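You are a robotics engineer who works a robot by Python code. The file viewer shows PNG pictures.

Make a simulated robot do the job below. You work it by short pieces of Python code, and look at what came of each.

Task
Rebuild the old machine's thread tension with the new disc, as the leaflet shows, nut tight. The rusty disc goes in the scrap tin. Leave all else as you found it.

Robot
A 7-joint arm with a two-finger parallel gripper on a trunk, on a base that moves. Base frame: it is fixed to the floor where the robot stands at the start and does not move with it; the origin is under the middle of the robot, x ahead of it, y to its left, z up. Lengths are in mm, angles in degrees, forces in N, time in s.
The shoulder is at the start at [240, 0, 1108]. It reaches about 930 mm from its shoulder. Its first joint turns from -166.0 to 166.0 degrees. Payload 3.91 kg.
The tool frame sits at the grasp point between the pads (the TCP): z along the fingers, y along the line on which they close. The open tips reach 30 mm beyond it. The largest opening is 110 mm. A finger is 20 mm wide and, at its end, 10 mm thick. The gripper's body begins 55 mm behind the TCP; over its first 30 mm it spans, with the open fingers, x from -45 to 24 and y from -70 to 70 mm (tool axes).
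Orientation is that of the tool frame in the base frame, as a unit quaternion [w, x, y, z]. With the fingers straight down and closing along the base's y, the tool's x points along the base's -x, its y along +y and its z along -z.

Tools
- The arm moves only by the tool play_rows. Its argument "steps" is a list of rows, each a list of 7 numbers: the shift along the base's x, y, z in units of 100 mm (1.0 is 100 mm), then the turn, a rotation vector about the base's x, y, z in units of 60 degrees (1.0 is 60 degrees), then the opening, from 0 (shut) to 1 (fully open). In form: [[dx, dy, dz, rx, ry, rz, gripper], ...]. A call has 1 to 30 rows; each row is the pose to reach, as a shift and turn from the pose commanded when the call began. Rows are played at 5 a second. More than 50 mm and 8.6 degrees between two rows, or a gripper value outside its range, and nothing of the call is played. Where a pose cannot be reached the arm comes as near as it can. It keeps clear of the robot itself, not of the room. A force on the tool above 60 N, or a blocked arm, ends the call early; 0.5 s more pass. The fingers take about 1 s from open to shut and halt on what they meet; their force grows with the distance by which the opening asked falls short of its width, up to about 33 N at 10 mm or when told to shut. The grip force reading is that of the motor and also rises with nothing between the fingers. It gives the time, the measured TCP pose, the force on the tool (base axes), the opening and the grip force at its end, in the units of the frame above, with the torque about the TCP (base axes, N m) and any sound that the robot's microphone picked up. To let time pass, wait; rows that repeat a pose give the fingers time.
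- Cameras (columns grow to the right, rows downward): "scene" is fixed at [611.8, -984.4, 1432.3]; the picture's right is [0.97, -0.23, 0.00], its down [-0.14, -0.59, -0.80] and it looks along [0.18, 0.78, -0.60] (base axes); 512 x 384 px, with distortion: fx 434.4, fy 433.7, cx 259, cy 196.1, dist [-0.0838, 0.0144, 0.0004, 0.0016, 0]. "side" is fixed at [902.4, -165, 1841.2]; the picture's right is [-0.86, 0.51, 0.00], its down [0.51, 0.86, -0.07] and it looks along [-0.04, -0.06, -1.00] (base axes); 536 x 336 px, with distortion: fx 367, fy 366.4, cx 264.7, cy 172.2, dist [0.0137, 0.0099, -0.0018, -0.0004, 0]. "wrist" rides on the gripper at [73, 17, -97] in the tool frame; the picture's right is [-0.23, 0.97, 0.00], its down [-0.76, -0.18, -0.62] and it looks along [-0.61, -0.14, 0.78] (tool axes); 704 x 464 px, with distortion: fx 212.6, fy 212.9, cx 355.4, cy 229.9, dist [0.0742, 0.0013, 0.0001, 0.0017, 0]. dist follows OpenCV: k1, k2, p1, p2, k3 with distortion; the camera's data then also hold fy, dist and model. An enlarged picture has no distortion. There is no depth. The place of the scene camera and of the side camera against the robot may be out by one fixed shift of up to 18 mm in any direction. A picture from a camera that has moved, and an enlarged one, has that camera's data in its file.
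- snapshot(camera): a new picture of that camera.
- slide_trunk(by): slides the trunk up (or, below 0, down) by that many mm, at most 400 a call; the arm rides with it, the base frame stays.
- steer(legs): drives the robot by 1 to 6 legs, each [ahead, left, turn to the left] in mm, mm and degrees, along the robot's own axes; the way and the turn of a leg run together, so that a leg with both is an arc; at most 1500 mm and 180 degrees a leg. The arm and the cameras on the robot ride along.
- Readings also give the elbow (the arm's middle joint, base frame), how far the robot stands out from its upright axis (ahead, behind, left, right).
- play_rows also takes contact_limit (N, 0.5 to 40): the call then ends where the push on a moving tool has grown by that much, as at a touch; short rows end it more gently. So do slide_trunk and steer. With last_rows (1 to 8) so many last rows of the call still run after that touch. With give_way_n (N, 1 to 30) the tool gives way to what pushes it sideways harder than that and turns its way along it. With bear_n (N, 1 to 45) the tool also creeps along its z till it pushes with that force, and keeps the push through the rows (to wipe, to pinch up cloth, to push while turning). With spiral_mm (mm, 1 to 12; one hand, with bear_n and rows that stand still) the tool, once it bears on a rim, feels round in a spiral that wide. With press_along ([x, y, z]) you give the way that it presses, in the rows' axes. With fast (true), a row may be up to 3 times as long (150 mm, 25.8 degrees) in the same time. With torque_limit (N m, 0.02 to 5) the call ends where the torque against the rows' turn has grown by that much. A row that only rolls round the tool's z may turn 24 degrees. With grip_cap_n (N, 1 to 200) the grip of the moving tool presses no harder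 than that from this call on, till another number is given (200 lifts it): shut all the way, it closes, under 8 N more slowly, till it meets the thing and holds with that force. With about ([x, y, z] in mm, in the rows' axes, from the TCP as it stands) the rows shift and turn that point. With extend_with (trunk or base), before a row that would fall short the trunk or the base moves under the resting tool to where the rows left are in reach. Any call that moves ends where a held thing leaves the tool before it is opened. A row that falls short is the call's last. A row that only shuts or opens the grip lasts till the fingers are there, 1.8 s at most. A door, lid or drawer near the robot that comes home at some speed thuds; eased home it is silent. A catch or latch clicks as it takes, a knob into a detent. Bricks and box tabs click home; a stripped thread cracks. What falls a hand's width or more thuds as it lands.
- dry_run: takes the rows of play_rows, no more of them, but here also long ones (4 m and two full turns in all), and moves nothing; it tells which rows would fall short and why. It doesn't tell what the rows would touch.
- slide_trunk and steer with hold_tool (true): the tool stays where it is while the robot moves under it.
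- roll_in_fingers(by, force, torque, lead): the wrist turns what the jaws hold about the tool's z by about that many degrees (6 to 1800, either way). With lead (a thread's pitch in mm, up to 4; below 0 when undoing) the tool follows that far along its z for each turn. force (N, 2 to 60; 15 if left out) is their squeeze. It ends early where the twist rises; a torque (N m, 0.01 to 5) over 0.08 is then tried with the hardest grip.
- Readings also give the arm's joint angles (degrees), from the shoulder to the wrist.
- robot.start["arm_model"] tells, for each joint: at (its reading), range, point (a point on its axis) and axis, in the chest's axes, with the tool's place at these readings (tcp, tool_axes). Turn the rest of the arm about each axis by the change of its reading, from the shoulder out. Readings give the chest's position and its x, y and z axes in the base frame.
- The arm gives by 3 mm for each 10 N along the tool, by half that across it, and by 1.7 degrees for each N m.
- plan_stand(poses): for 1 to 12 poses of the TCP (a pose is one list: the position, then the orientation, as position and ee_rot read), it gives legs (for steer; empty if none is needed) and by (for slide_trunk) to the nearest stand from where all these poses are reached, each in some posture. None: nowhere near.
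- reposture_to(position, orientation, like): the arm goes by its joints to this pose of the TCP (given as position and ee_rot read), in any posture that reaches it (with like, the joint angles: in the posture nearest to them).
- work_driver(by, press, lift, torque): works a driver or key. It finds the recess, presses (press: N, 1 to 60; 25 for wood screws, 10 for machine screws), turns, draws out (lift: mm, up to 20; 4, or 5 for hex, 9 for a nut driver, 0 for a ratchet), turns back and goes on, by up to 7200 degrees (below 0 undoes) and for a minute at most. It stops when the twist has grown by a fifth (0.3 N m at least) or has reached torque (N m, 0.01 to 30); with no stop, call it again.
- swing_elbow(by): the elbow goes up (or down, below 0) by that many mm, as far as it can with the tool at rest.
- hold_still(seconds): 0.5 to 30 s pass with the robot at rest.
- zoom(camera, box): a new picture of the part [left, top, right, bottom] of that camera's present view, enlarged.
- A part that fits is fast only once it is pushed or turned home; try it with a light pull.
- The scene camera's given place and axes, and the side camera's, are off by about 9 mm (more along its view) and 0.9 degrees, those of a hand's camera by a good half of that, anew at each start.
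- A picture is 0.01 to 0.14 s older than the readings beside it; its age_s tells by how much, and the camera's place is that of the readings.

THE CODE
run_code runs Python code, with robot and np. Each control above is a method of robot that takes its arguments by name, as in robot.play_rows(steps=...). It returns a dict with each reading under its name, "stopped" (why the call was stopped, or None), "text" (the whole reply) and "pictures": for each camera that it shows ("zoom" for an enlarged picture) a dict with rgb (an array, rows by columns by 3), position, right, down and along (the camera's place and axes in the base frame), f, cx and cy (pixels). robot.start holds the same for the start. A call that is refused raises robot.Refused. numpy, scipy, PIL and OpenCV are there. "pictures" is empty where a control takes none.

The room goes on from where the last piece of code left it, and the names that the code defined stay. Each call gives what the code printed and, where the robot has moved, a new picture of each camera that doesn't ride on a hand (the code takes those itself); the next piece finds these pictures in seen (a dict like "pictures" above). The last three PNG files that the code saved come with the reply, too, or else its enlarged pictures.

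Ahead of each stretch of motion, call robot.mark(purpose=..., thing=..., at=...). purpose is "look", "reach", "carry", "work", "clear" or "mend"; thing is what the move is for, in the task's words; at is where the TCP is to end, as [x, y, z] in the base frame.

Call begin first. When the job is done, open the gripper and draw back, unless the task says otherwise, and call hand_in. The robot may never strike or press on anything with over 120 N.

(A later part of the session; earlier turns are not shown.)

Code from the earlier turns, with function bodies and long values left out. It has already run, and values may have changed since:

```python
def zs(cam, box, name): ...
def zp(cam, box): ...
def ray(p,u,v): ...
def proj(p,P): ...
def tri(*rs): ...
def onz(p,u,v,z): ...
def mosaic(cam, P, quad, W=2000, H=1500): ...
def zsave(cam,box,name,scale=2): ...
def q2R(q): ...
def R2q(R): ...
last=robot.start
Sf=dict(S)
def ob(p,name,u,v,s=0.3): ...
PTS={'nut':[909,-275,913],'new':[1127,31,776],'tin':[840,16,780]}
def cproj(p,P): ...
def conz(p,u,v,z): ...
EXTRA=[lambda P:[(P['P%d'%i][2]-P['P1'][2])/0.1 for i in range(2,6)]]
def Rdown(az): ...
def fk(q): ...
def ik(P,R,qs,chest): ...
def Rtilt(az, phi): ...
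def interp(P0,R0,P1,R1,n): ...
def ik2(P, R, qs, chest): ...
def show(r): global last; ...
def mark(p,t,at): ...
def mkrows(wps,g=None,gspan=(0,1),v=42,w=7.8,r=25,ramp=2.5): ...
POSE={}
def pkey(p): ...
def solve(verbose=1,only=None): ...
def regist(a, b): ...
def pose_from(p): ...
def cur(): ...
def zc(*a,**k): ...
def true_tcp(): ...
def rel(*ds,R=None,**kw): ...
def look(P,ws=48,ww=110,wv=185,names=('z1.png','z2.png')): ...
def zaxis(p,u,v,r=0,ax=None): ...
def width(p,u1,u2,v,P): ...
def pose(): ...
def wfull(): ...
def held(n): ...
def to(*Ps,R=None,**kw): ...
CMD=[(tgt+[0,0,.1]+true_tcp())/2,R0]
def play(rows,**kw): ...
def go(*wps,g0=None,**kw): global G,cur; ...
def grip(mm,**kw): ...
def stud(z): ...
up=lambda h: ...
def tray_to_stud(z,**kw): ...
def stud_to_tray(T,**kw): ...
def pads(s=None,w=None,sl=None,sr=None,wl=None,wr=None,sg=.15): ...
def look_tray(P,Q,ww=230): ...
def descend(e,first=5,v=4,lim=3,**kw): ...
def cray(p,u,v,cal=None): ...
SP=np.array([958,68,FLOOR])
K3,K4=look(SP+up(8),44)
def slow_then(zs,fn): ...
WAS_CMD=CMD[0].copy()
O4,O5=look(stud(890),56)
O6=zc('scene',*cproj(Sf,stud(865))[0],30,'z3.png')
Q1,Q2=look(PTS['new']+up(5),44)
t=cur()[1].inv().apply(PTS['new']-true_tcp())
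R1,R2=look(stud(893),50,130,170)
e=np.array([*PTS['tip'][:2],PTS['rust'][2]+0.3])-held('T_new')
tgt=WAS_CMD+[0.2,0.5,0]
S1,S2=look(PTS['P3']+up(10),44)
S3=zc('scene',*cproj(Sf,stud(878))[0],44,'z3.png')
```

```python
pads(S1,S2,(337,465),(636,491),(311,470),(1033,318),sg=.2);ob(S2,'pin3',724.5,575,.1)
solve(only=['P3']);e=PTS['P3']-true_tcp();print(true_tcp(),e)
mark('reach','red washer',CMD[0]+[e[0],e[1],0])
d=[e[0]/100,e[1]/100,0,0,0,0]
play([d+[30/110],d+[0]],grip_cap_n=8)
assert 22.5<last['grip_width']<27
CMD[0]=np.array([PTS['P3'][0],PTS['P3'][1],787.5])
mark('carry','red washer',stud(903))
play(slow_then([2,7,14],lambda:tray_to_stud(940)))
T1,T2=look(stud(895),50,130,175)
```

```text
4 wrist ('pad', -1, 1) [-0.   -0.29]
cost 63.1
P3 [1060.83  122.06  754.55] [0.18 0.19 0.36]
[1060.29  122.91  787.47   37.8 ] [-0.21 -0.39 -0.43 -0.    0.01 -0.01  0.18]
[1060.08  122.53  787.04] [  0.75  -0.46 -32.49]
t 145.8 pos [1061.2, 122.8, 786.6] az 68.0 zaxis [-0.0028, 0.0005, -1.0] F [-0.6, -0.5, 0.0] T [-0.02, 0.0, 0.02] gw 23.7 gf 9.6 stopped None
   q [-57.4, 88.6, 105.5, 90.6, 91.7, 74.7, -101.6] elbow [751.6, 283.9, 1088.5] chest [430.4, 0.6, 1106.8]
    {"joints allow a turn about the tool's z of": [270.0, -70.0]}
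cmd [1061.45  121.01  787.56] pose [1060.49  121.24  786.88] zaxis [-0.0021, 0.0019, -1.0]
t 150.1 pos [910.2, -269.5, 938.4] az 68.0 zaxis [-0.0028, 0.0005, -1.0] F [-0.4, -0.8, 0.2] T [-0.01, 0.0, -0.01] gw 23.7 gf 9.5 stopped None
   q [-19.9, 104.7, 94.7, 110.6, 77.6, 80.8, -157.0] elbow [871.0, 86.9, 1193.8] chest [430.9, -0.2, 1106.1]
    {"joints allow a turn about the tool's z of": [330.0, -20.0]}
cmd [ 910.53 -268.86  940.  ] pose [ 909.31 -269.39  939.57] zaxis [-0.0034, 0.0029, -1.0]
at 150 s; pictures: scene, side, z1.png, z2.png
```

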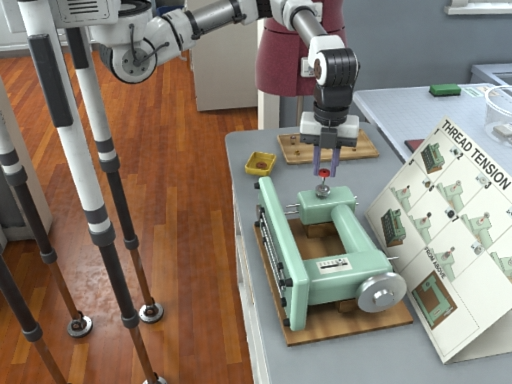

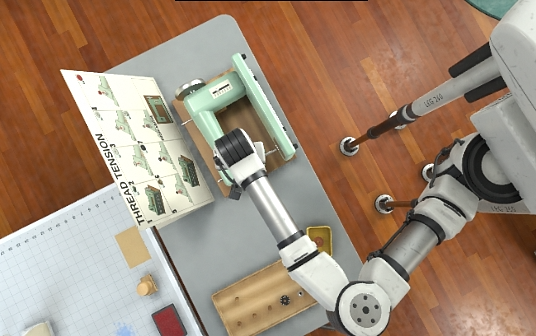

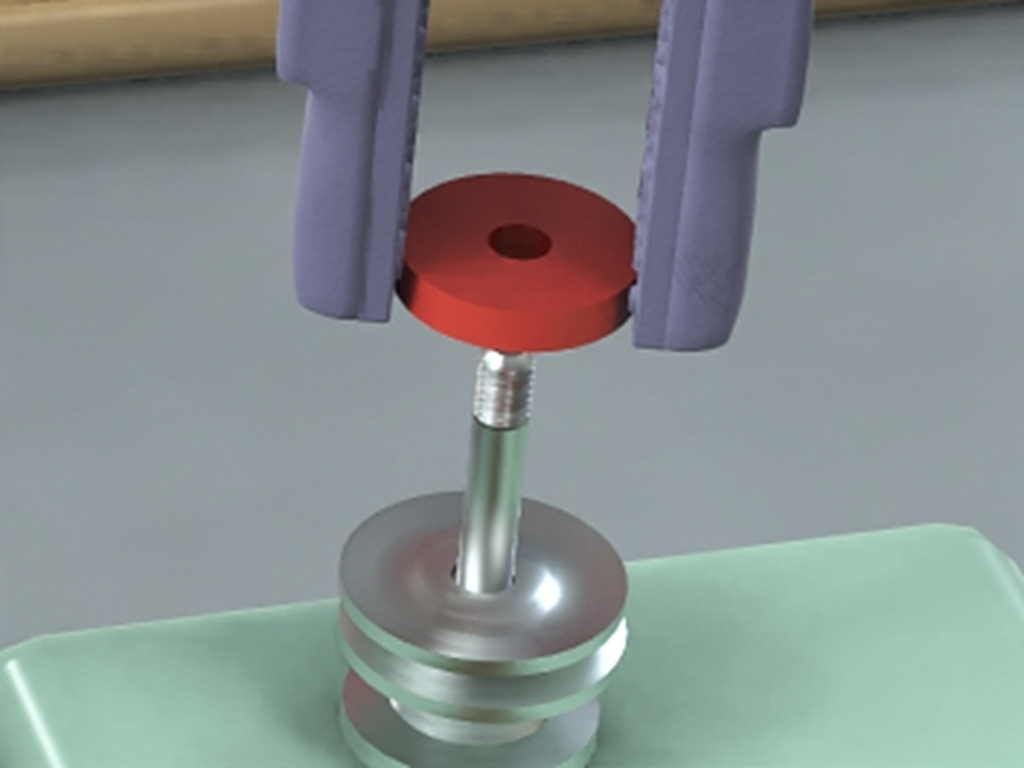

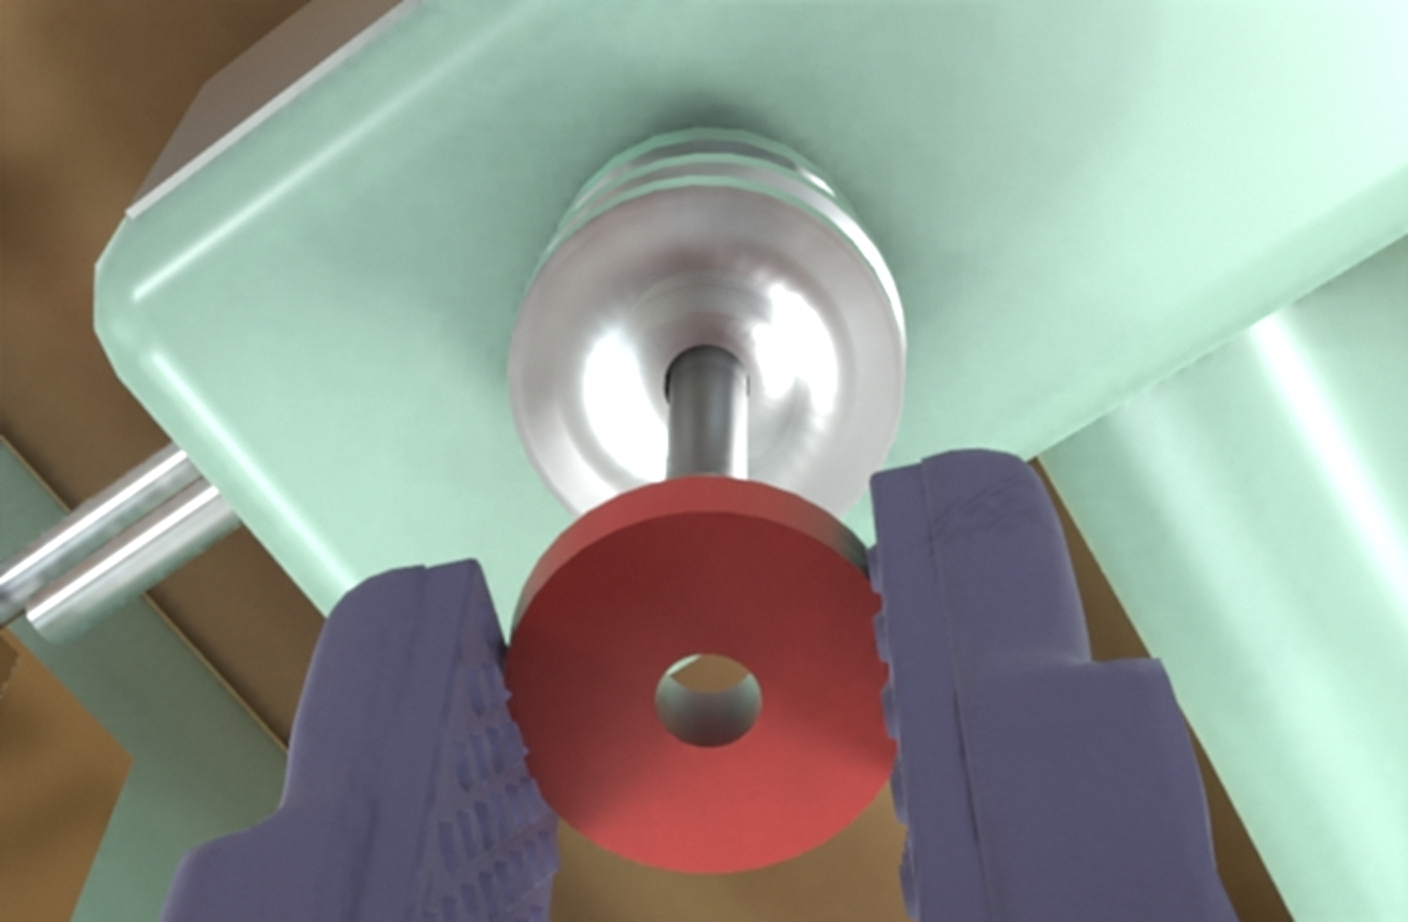

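```python
PTS['T_w2']=np.array([0,0,25.]);PTS['newS']=PTS['rust'].copy()
EXTRA.append(lambda P:(P['newS'][:2]-P['tip'][:2])/0.2)
pads(T1,T2,(388,323),(634,347),(475,557),(869,474));ob(T1,'T_w2',520,241.5,.15);ob(T2,'T_w2',708,700,.1);ob(T2,'newS',707,387,.15);ob(S3,'newS',503.5,455.5,.15)
solve(only=['T_w2','newS','tip'])
e=np.array([*PTS['tip'][:2],878.3])-held('T_w2');print(true_tcp(),e)
assert np.abs(e[:2]).max()<2
mark('carry','red washer',CMD[0]+e)
tt=true_tcp()+e
descend(e,first=3,v=4.5,lim=3)
T3,T4=look(stud(880))
```

```text
4 wrist ('pad', -1, 1) [-0.01 -0.3 ]
cost 67.2
tip [ 910.47 -268.81  900.45] [0.13 0.14 0.34]
T_w2 [-0.51  0.01 24.49] [0.12 0.09 0.35]
newS [ 910.44 -268.75  869.86] [0.17 0.21 0.39]
[ 909.31 -269.39  939.57   23.7 ] [ 0.78 -0.69 -0.02 -0.02 -0.02  0.    0.05]
[ 910.09 -270.08  939.55] [  0.65   1.67 -36.76]
t 152.3 pos [911.4, -268.2, 914.0] az 68.0 zaxis [-0.0028, 0.0005, -1.0] F [-0.9, -0.2, 1.4] T [0.0, 0.03, 0.01] gw 23.7 gf 9.6 stopped stopped in row 9: the force on the tool changed by as much as was asked; the commanded pose now lies on the row's line, as far along as the tool got
   q [-19.6, 103.0, 97.4, 110.9, 80.1, 78.8, -157.4] elbow [875.4, 84.1, 1184.9] chest [430.9, -0.2, 1106.1]
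    {"joints allow a turn about the tool's z of": [330.0, -20.0], 'stopped in row 9': "the force on the tool changed by as much as was asked; the commanded pose now lies on the row's line, as far along as the tool got"}
cmd [ 911.17 -268.2   913.58] pose [ 911.17 -268.2   913.58] zaxis [-0.0029, 0.0039, -1.0]
at 152 s; pictures: scene, side, z1.png, z2.png
```

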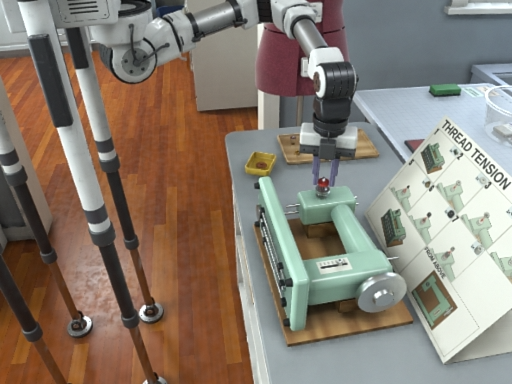

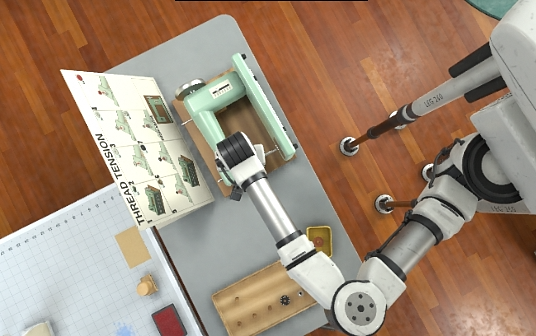

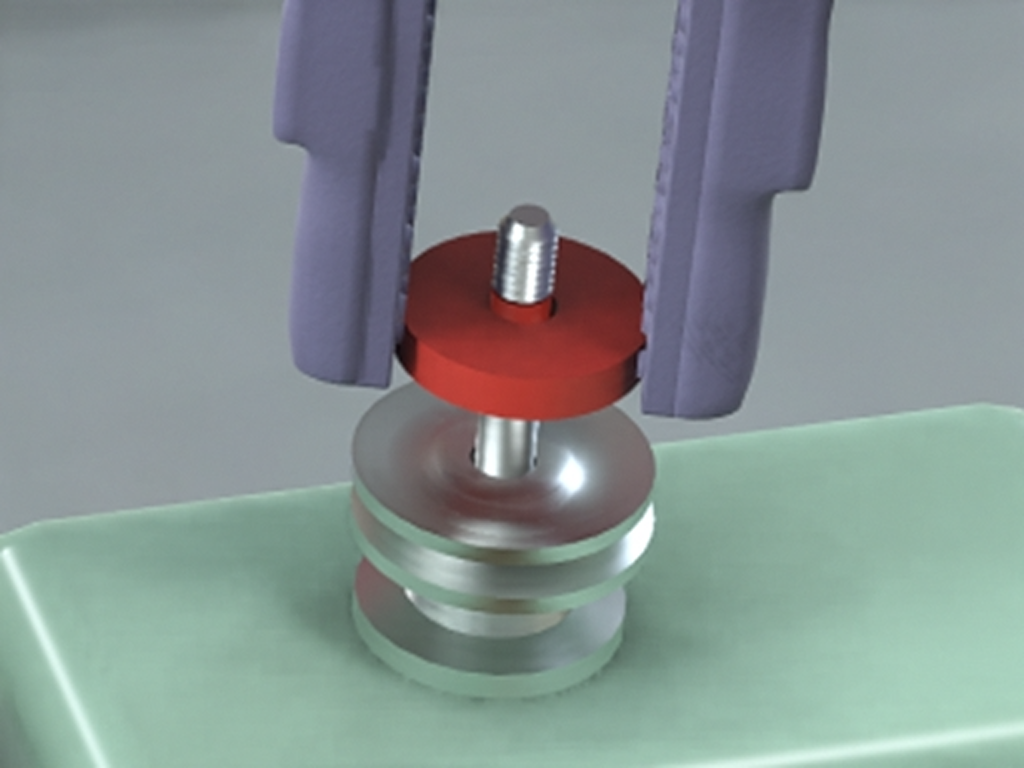

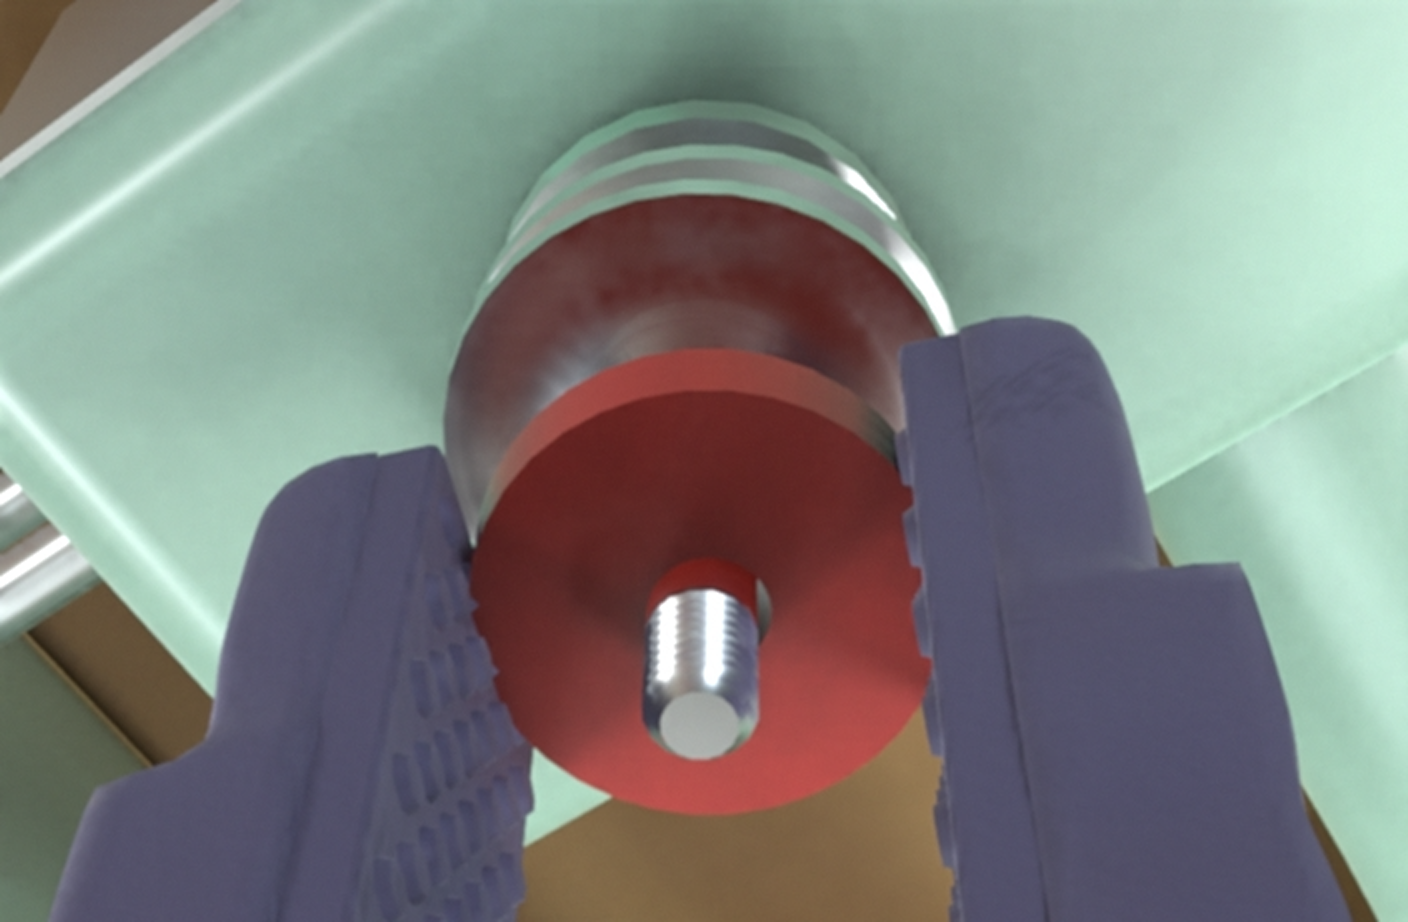

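```python
pads(T3,T4,(388,388),(642,413),(437,444),(899,344));ob(T4,'tip',700,726,.1);ob(T4,'T_w2',710,612,.15)
solve(only=['T_w2','tip'])
e=np.array([*PTS['tip'][:2],878.3])-held('T_w2');print(true_tcp(),e)
CMD[0]=true_tcp()+[0.25,0,0];e[0]-=0.25
mark('carry','red washer',CMD[0]+e)
descend(e,first=1,v=4,lim=5)
T5,T6=look(stud(880))
```

```text
4 wrist ('pad', -1, 1) [-0.01 -0.31]
cost 68.2
tip [ 910.47 -268.8   900.42] [0.13 0.14 0.34]
T_w2 [-0.52  0.02 24.48] [0.12 0.08 0.34]
[ 911.17 -268.2   913.58   23.7 ] [ 0.   -0.09  0.37  0.    0.   -0.    0.04]
[ 911.18 -268.29  913.95] [ -0.46  -0.11 -11.17]
t 153.6 pos [910.4, -268.6, 903.0] az 68.0 zaxis [-0.0028, 0.0005, -1.0] F [0.4, 0.7, 0.4] T [0.01, 0.01, -0.01] gw 23.7 gf 9.5 stopped None
   q [-19.4, 102.3, 98.5, 111.0, 81.2, 78.0, -157.6] elbow [873.1, 82.0, 1181.6] chest [430.9, -0.2, 1106.1]
    {"joints allow a turn about the tool's z of": [330.0, -20.0]}
cmd [ 910.71 -268.4   902.78] pose [ 910.93 -268.61  902.02] zaxis [-0.0043, 0.0027, -1.0]
at 154 s; pictures: scene, side, z1.png, z2.png
```

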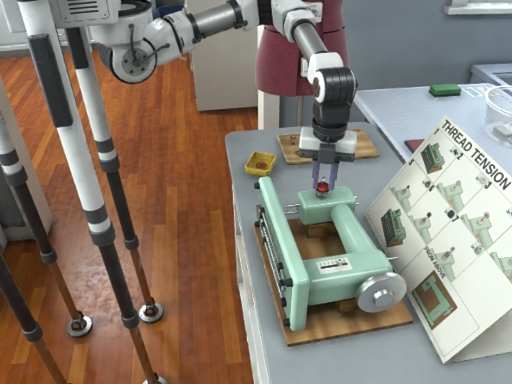

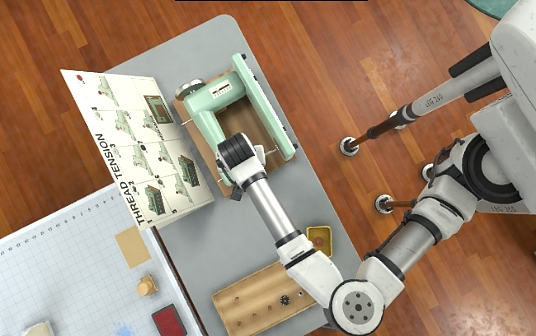

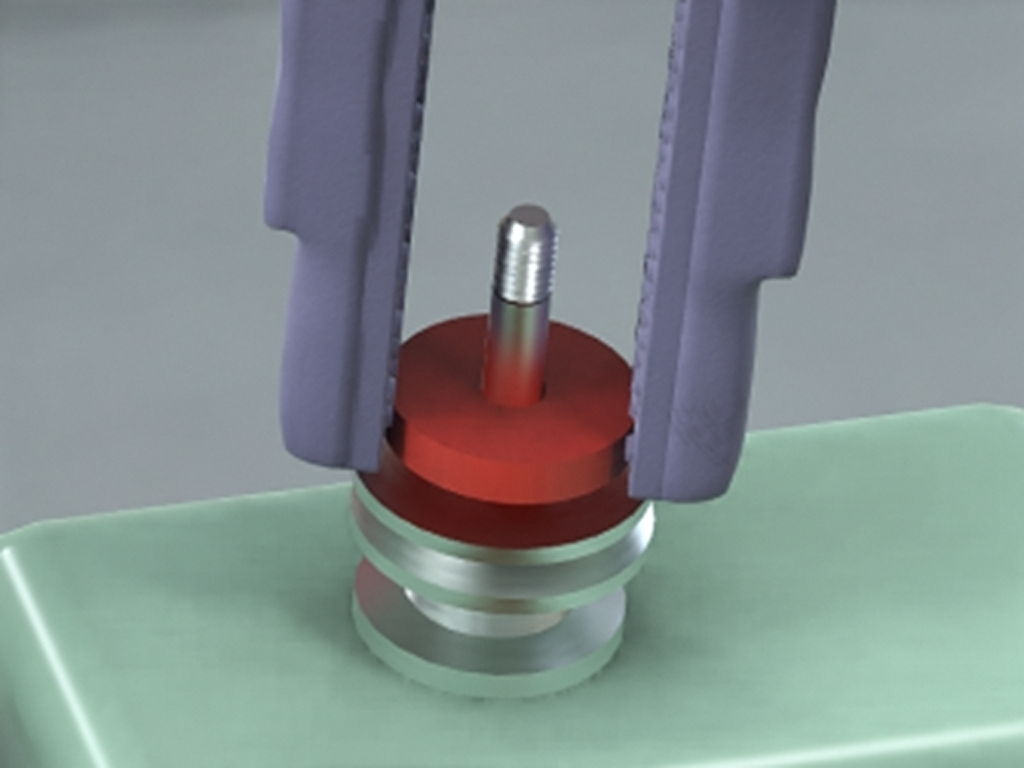

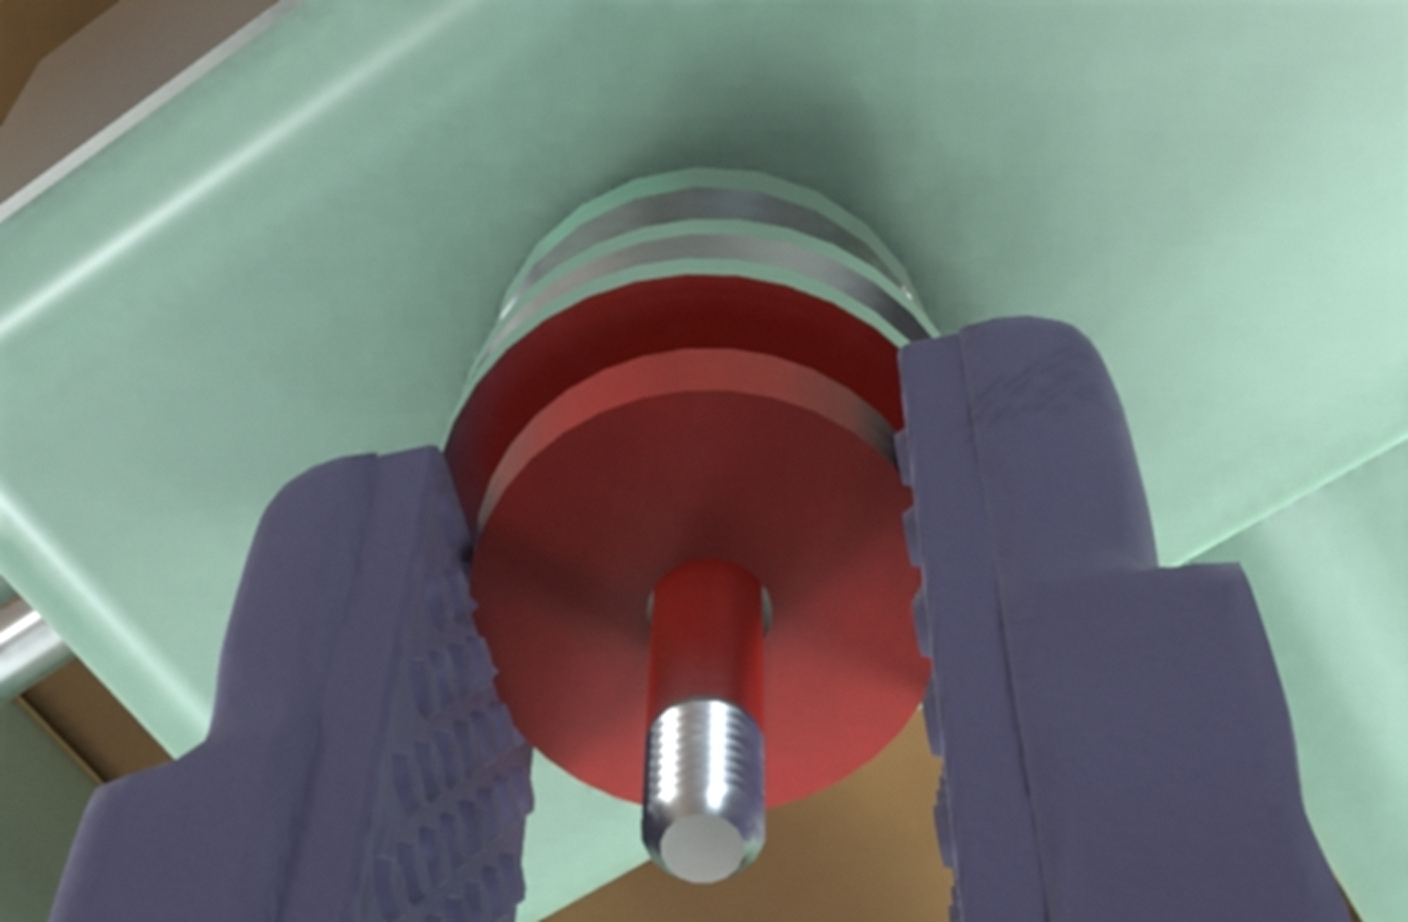

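```python
CMD[0]=np.array([910.7,-268.4,903.3])
mark('clear','red washer',CMD[0])
grip(33)
solve(only=['T_spr'])
kk=pkey(K3);SPR=K3['tcp']+POSE[kk][:3];print('spring was let go at',SPR)
mark('reach','tension spring',SPR)
play(stud_to_tray(SPR+up(3),g=26,gspan=(.4,.7)))
U1,U2=look(SP+up(8),44)
U3=zc('scene',*cproj(Sf,stud(880))[0],48,'z3.png')
```

```text
t 154.4 pos [910.3, -268.6, 903.0] az 68.0 zaxis [-0.0028, 0.0005, -1.0] F [0.2, -0.1, 0.4] T [-0.02, -0.01, -0.02] gw 33.0 gf 0.0 stopped None
   q [-19.4, 102.3, 98.5, 111.0, 81.2, 78.0, -157.6] elbow [873.1, 82.0, 1181.6] chest [430.9, -0.2, 1106.1]
    {'mean force': [-0.13, 0.1, 0.31], "joints allow a turn about the tool's z of": [330.0, -20.0]}
cmd [ 910.7 -268.4  903.3] pose [ 910.93 -268.62  902.02] zaxis [-0.0043, 0.0027, -1.0]
4 wrist ('pad', -1, 1) [-0.01 -0.31]
cost 68.2
T_spr [ 0.25  0.06 19.96] [0.19 0.13 0.35]
[ 911.17 -268.2   913.58   23.7 ] [ 0.   -0.09  0.37  0.    0.   -0.    0.04]
spring was let go at [957.45  68.52 775.95]
t 157.8 pos [958.5, 69.9, 779.1] az 68.0 zaxis [-0.0028, 0.0005, -1.0] F [-0.2, 0.5, -0.3] T [0.0, 0.02, -0.03] gw 26.7 gf 0.1 stopped None
   q [-64.1, 91.9, 110.3, 114.3, 96.8, 70.9, -118.9] elbow [717.1, 311.6, 1104.7] chest [430.9, -0.2, 1106.2]
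    {"joints allow a turn about the tool's z of": [290.0, -50.0]}
cmd [957.45  68.52 778.95] pose [956.84  68.89 778.82] zaxis [-0.0031, 0.002, -1.0]
at 158 s; pictures: scene, side, z1.png, z2.png, z3.png
```

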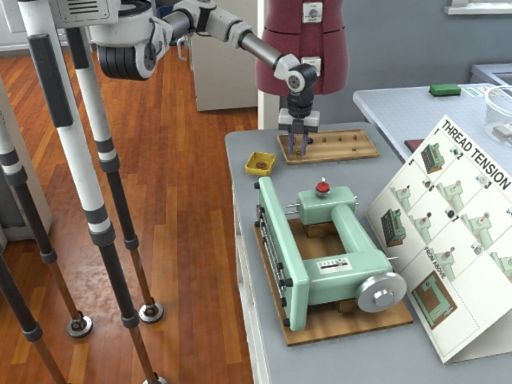

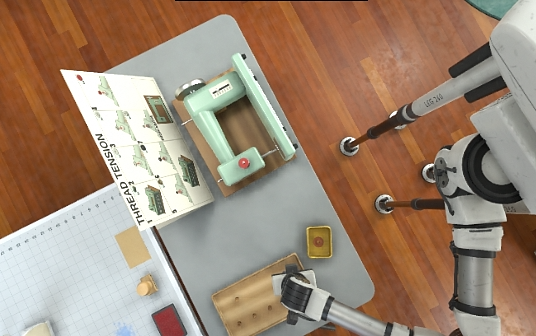

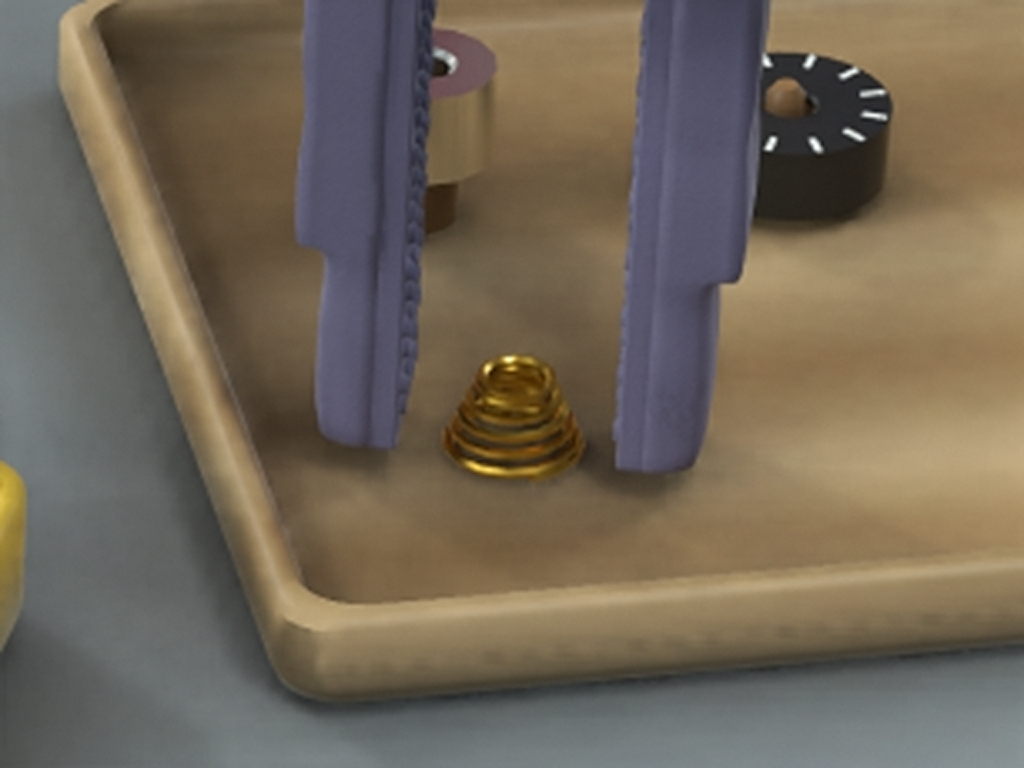

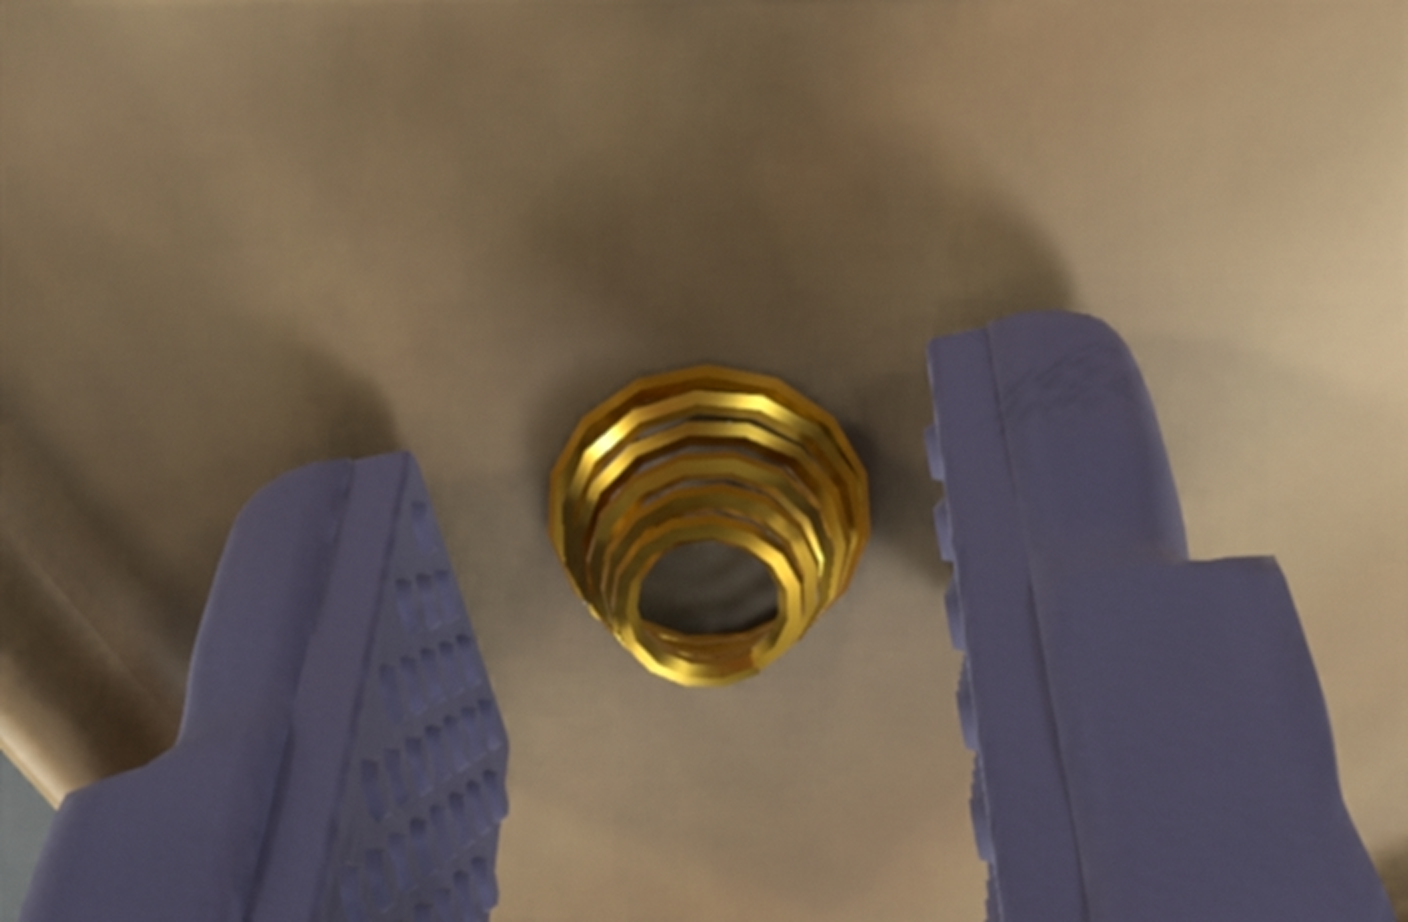

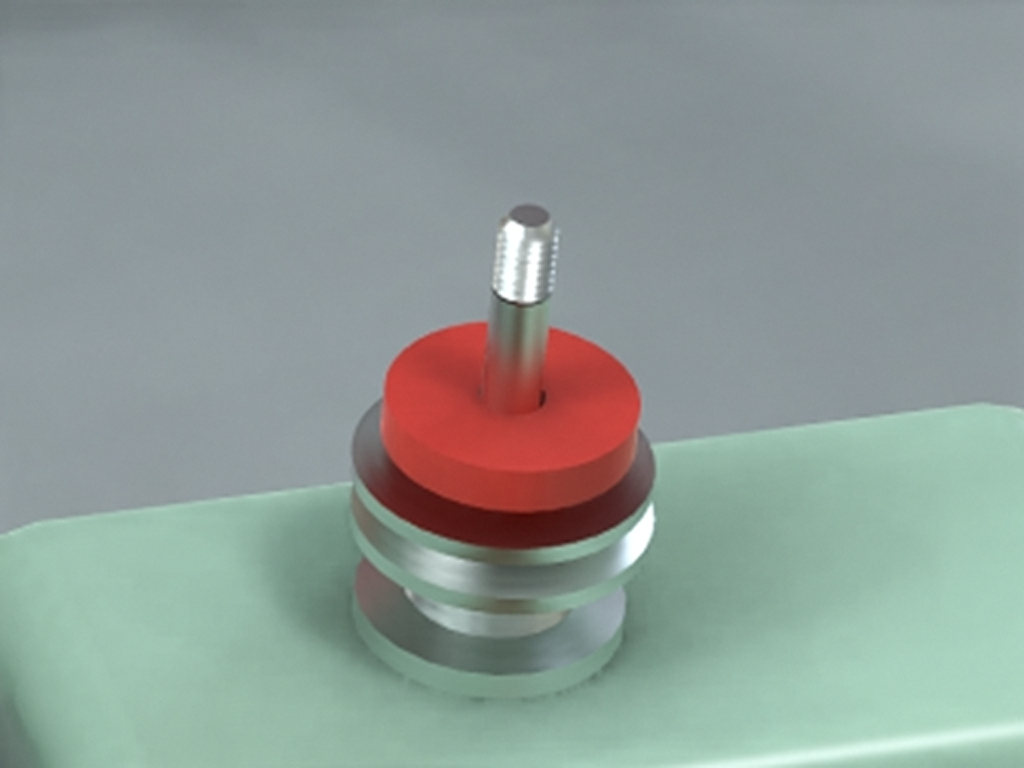

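```python
mark('reach','tension spring',SPR)
play([[0,0,-.02,0,0,0,22/110],[0,0,-.036,0,0,0,22/110],[0,0,-.036,0,0,0,0]],grip_cap_n=5)
U4,U5=look(SP+up(8),44)
```

```text
t 159.2 pos [958.9, 69.5, 774.7] az 68.0 zaxis [-0.0028, 0.0005, -1.0] F [0.2, 0.0, 1.5] T [0.02, 0.03, 0.03] gw 16.7 gf 7.5 stopped None
   q [-63.9, 91.6, 110.7, 113.9, 97.2, 70.7, -118.8] elbow [715.0, 310.6, 1104.8] chest [430.9, -0.2, 1106.1]
    {"joints allow a turn about the tool's z of": [290.0, -50.0]}
cmd [957.45  68.52 775.35] pose [958.71  69.1  774.23] zaxis [-0.003, 0.0033, -1.0]
at 159 s; pictures: scene, side, z1.png, z2.png
```

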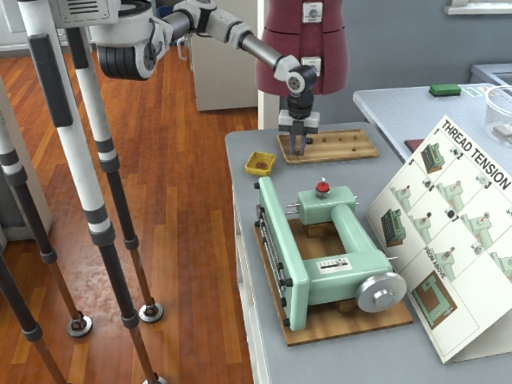

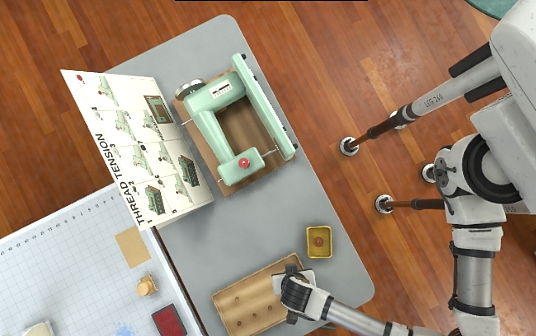

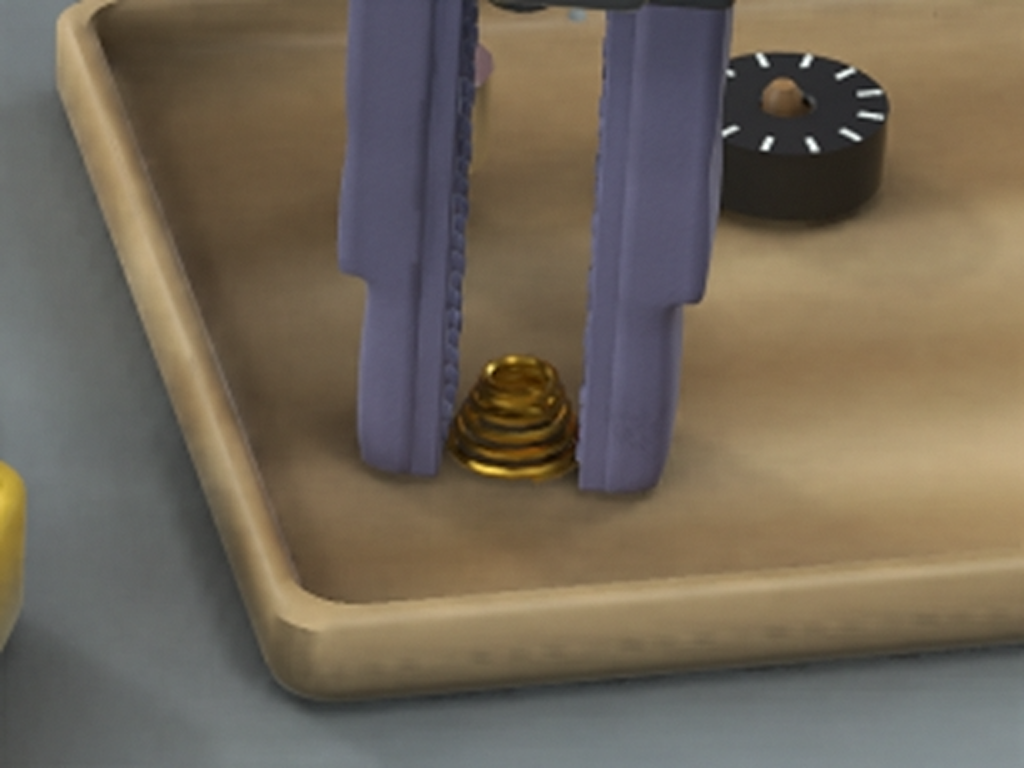

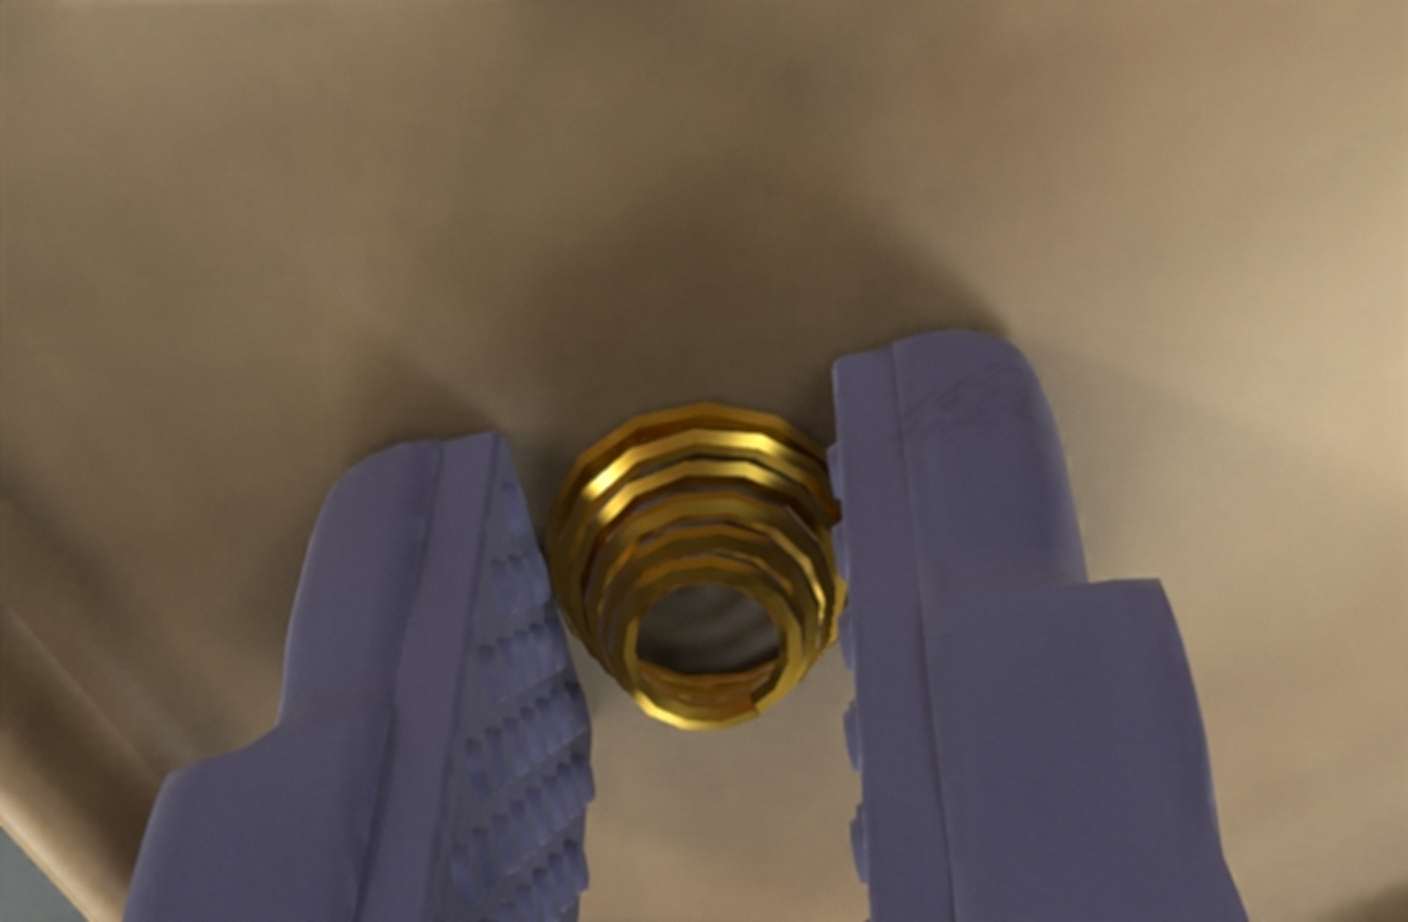

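```python
CMD[0]=np.array([957.8,68.5,775.5])
mark('carry','tension spring',stud(908.6))
play(slow_then([2,7,14],lambda:tray_to_stud(936,v=38)))
V1,V2=look(stud(895),50,130,175)
```

```text
t 163.5 pos [909.7, -268.4, 934.7] az 68.0 zaxis [-0.0028, 0.0005, -1.0] F [-0.6, 0.2, -0.2] T [0.04, 0.03, 0.02] gw 16.7 gf 7.7 stopped None
   q [-19.9, 104.8, 95.5, 110.8, 77.8, 79.9, -156.9] elbow [872.6, 87.6, 1194.0] chest [431.6, 0.4, 1107.1]
    {"joints allow a turn about the tool's z of": [330.0, -20.0]}
cmd [ 910.49 -268.8   936.  ] pose [ 909.81 -268.11  935.14] zaxis [-0.0023, 0.0027, -1.0]
at 163 s; pictures: scene, side, z1.png, z2.png
```

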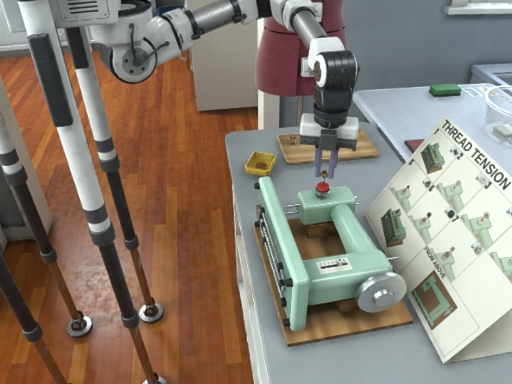

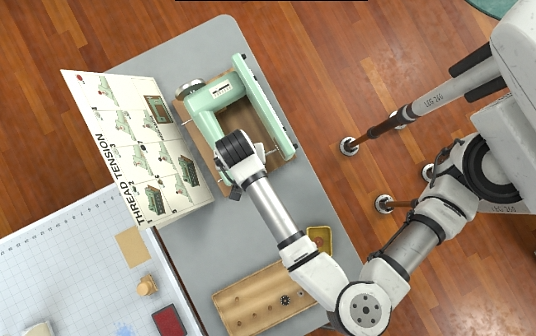

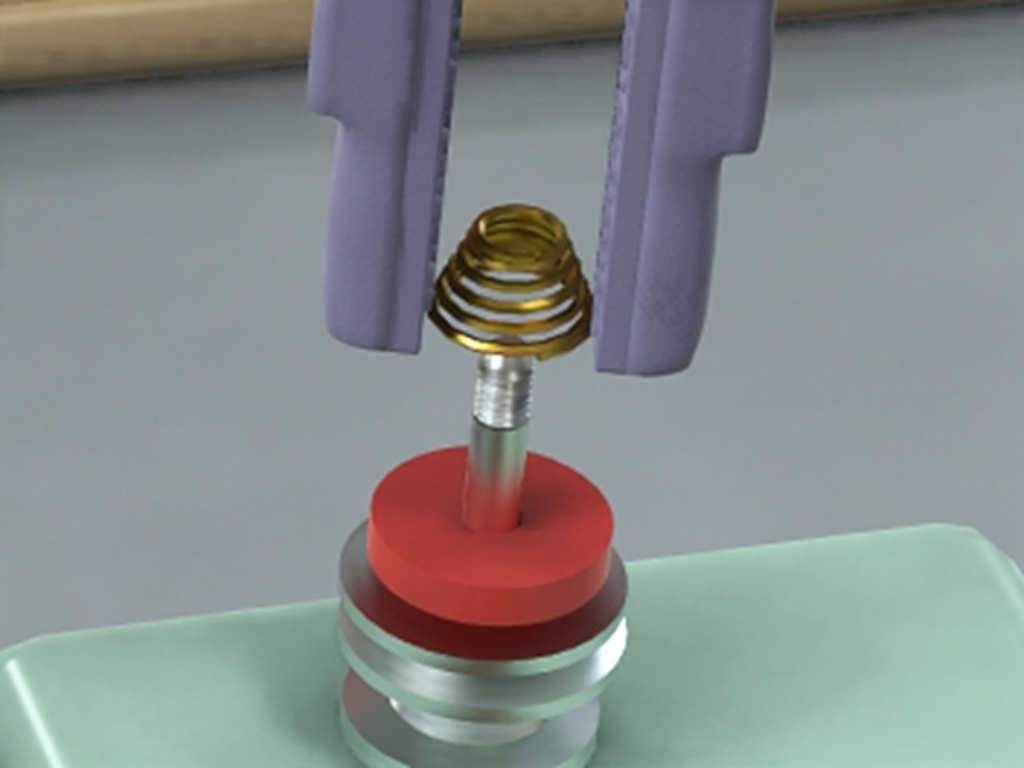

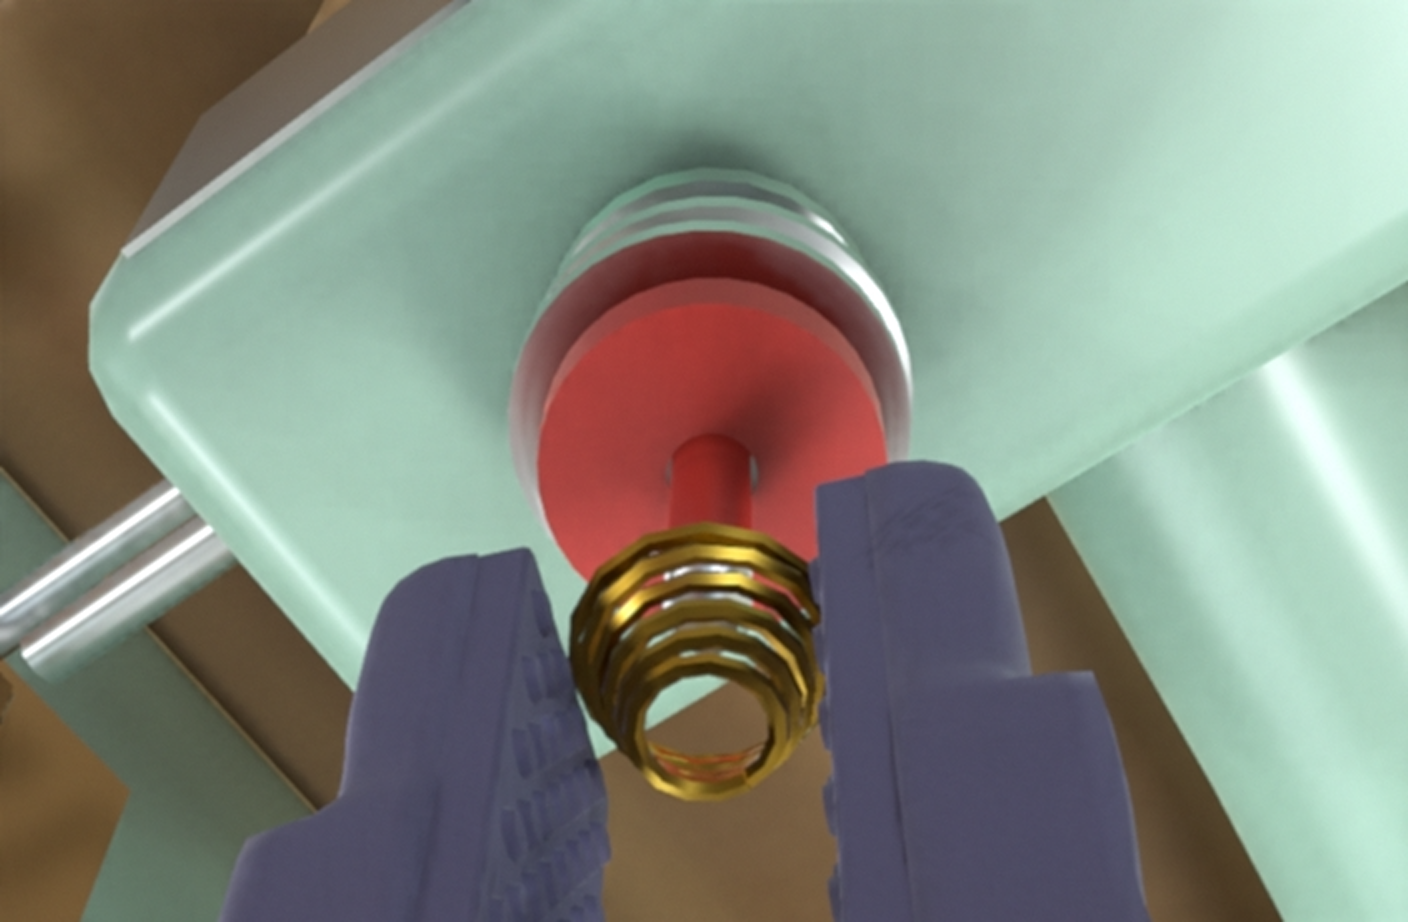

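```python
PTS['T_s2']=np.array([0,0,20.]);PTS['wasS']=stud(878.2)
EXTRA.append(lambda P:(P['wasS'][:2]-P['tip'][:2])/0.2)
pads(V1,V2,(419,354),(596,371),(530,546),(815,487));ob(V1,'T_s2',519.5,228,.2);ob(V2,'T_s2',707.5,730,.15);ob(V2,'wasS',712.5,476,.15);ob(U3,'wasS',513,396,.15)
solve(only=['T_s2','wasS','tip'])
e=PTS['tip']-held('T_s2');e[2]=PTS['wasS'][2]+30.7-true_tcp()[2];print(true_tcp(),e)
assert np.abs(e[:2]).max()<2
tt=true_tcp()+e
e[0]-=0.25
mark('carry','tension spring',tt)
descend(e,first=4,v=4,lim=3)
V3,V4=look(stud(882))
```

```text
4 wrist ('pad', -1, 1) [-0.01 -0.31]
cost 71.7
tip [ 910.43 -268.78  900.43] [0.12 0.13 0.34]
T_s2 [ 0.12  0.06 19.71] [0.17 0.13 0.37]
wasS [ 910.51 -268.81  878.01] [0.16 0.21 0.39]
[ 909.81 -268.11  935.14   16.7 ] [ 0.72 -0.46 -0.2  -0.01 -0.03  0.01  0.  ]
[ 910.53 -268.57  934.94] [ -0.16  -0.36 -26.23]
t 165.4 pos [911.4, -269.0, 908.2] az 68.0 zaxis [-0.0028, 0.0005, -1.0] F [-0.1, 0.9, 0.5] T [0.01, 0.01, 0.0] gw 16.7 gf 6.9 stopped None
   q [-19.4, 103.2, 98.2, 111.0, 80.3, 78.0, -157.5] elbow [872.7, 83.6, 1183.7] chest [431.5, 0.4, 1107.1]
    {"joints allow a turn about the tool's z of": [330.0, -20.0]}
cmd [ 910.08 -269.16  909.77] pose [ 910.13 -269.79  909.76] zaxis [-0.0029, 0.0027, -1.0]
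at 165 s; pictures: scene, side, z1.png, z2.png
```

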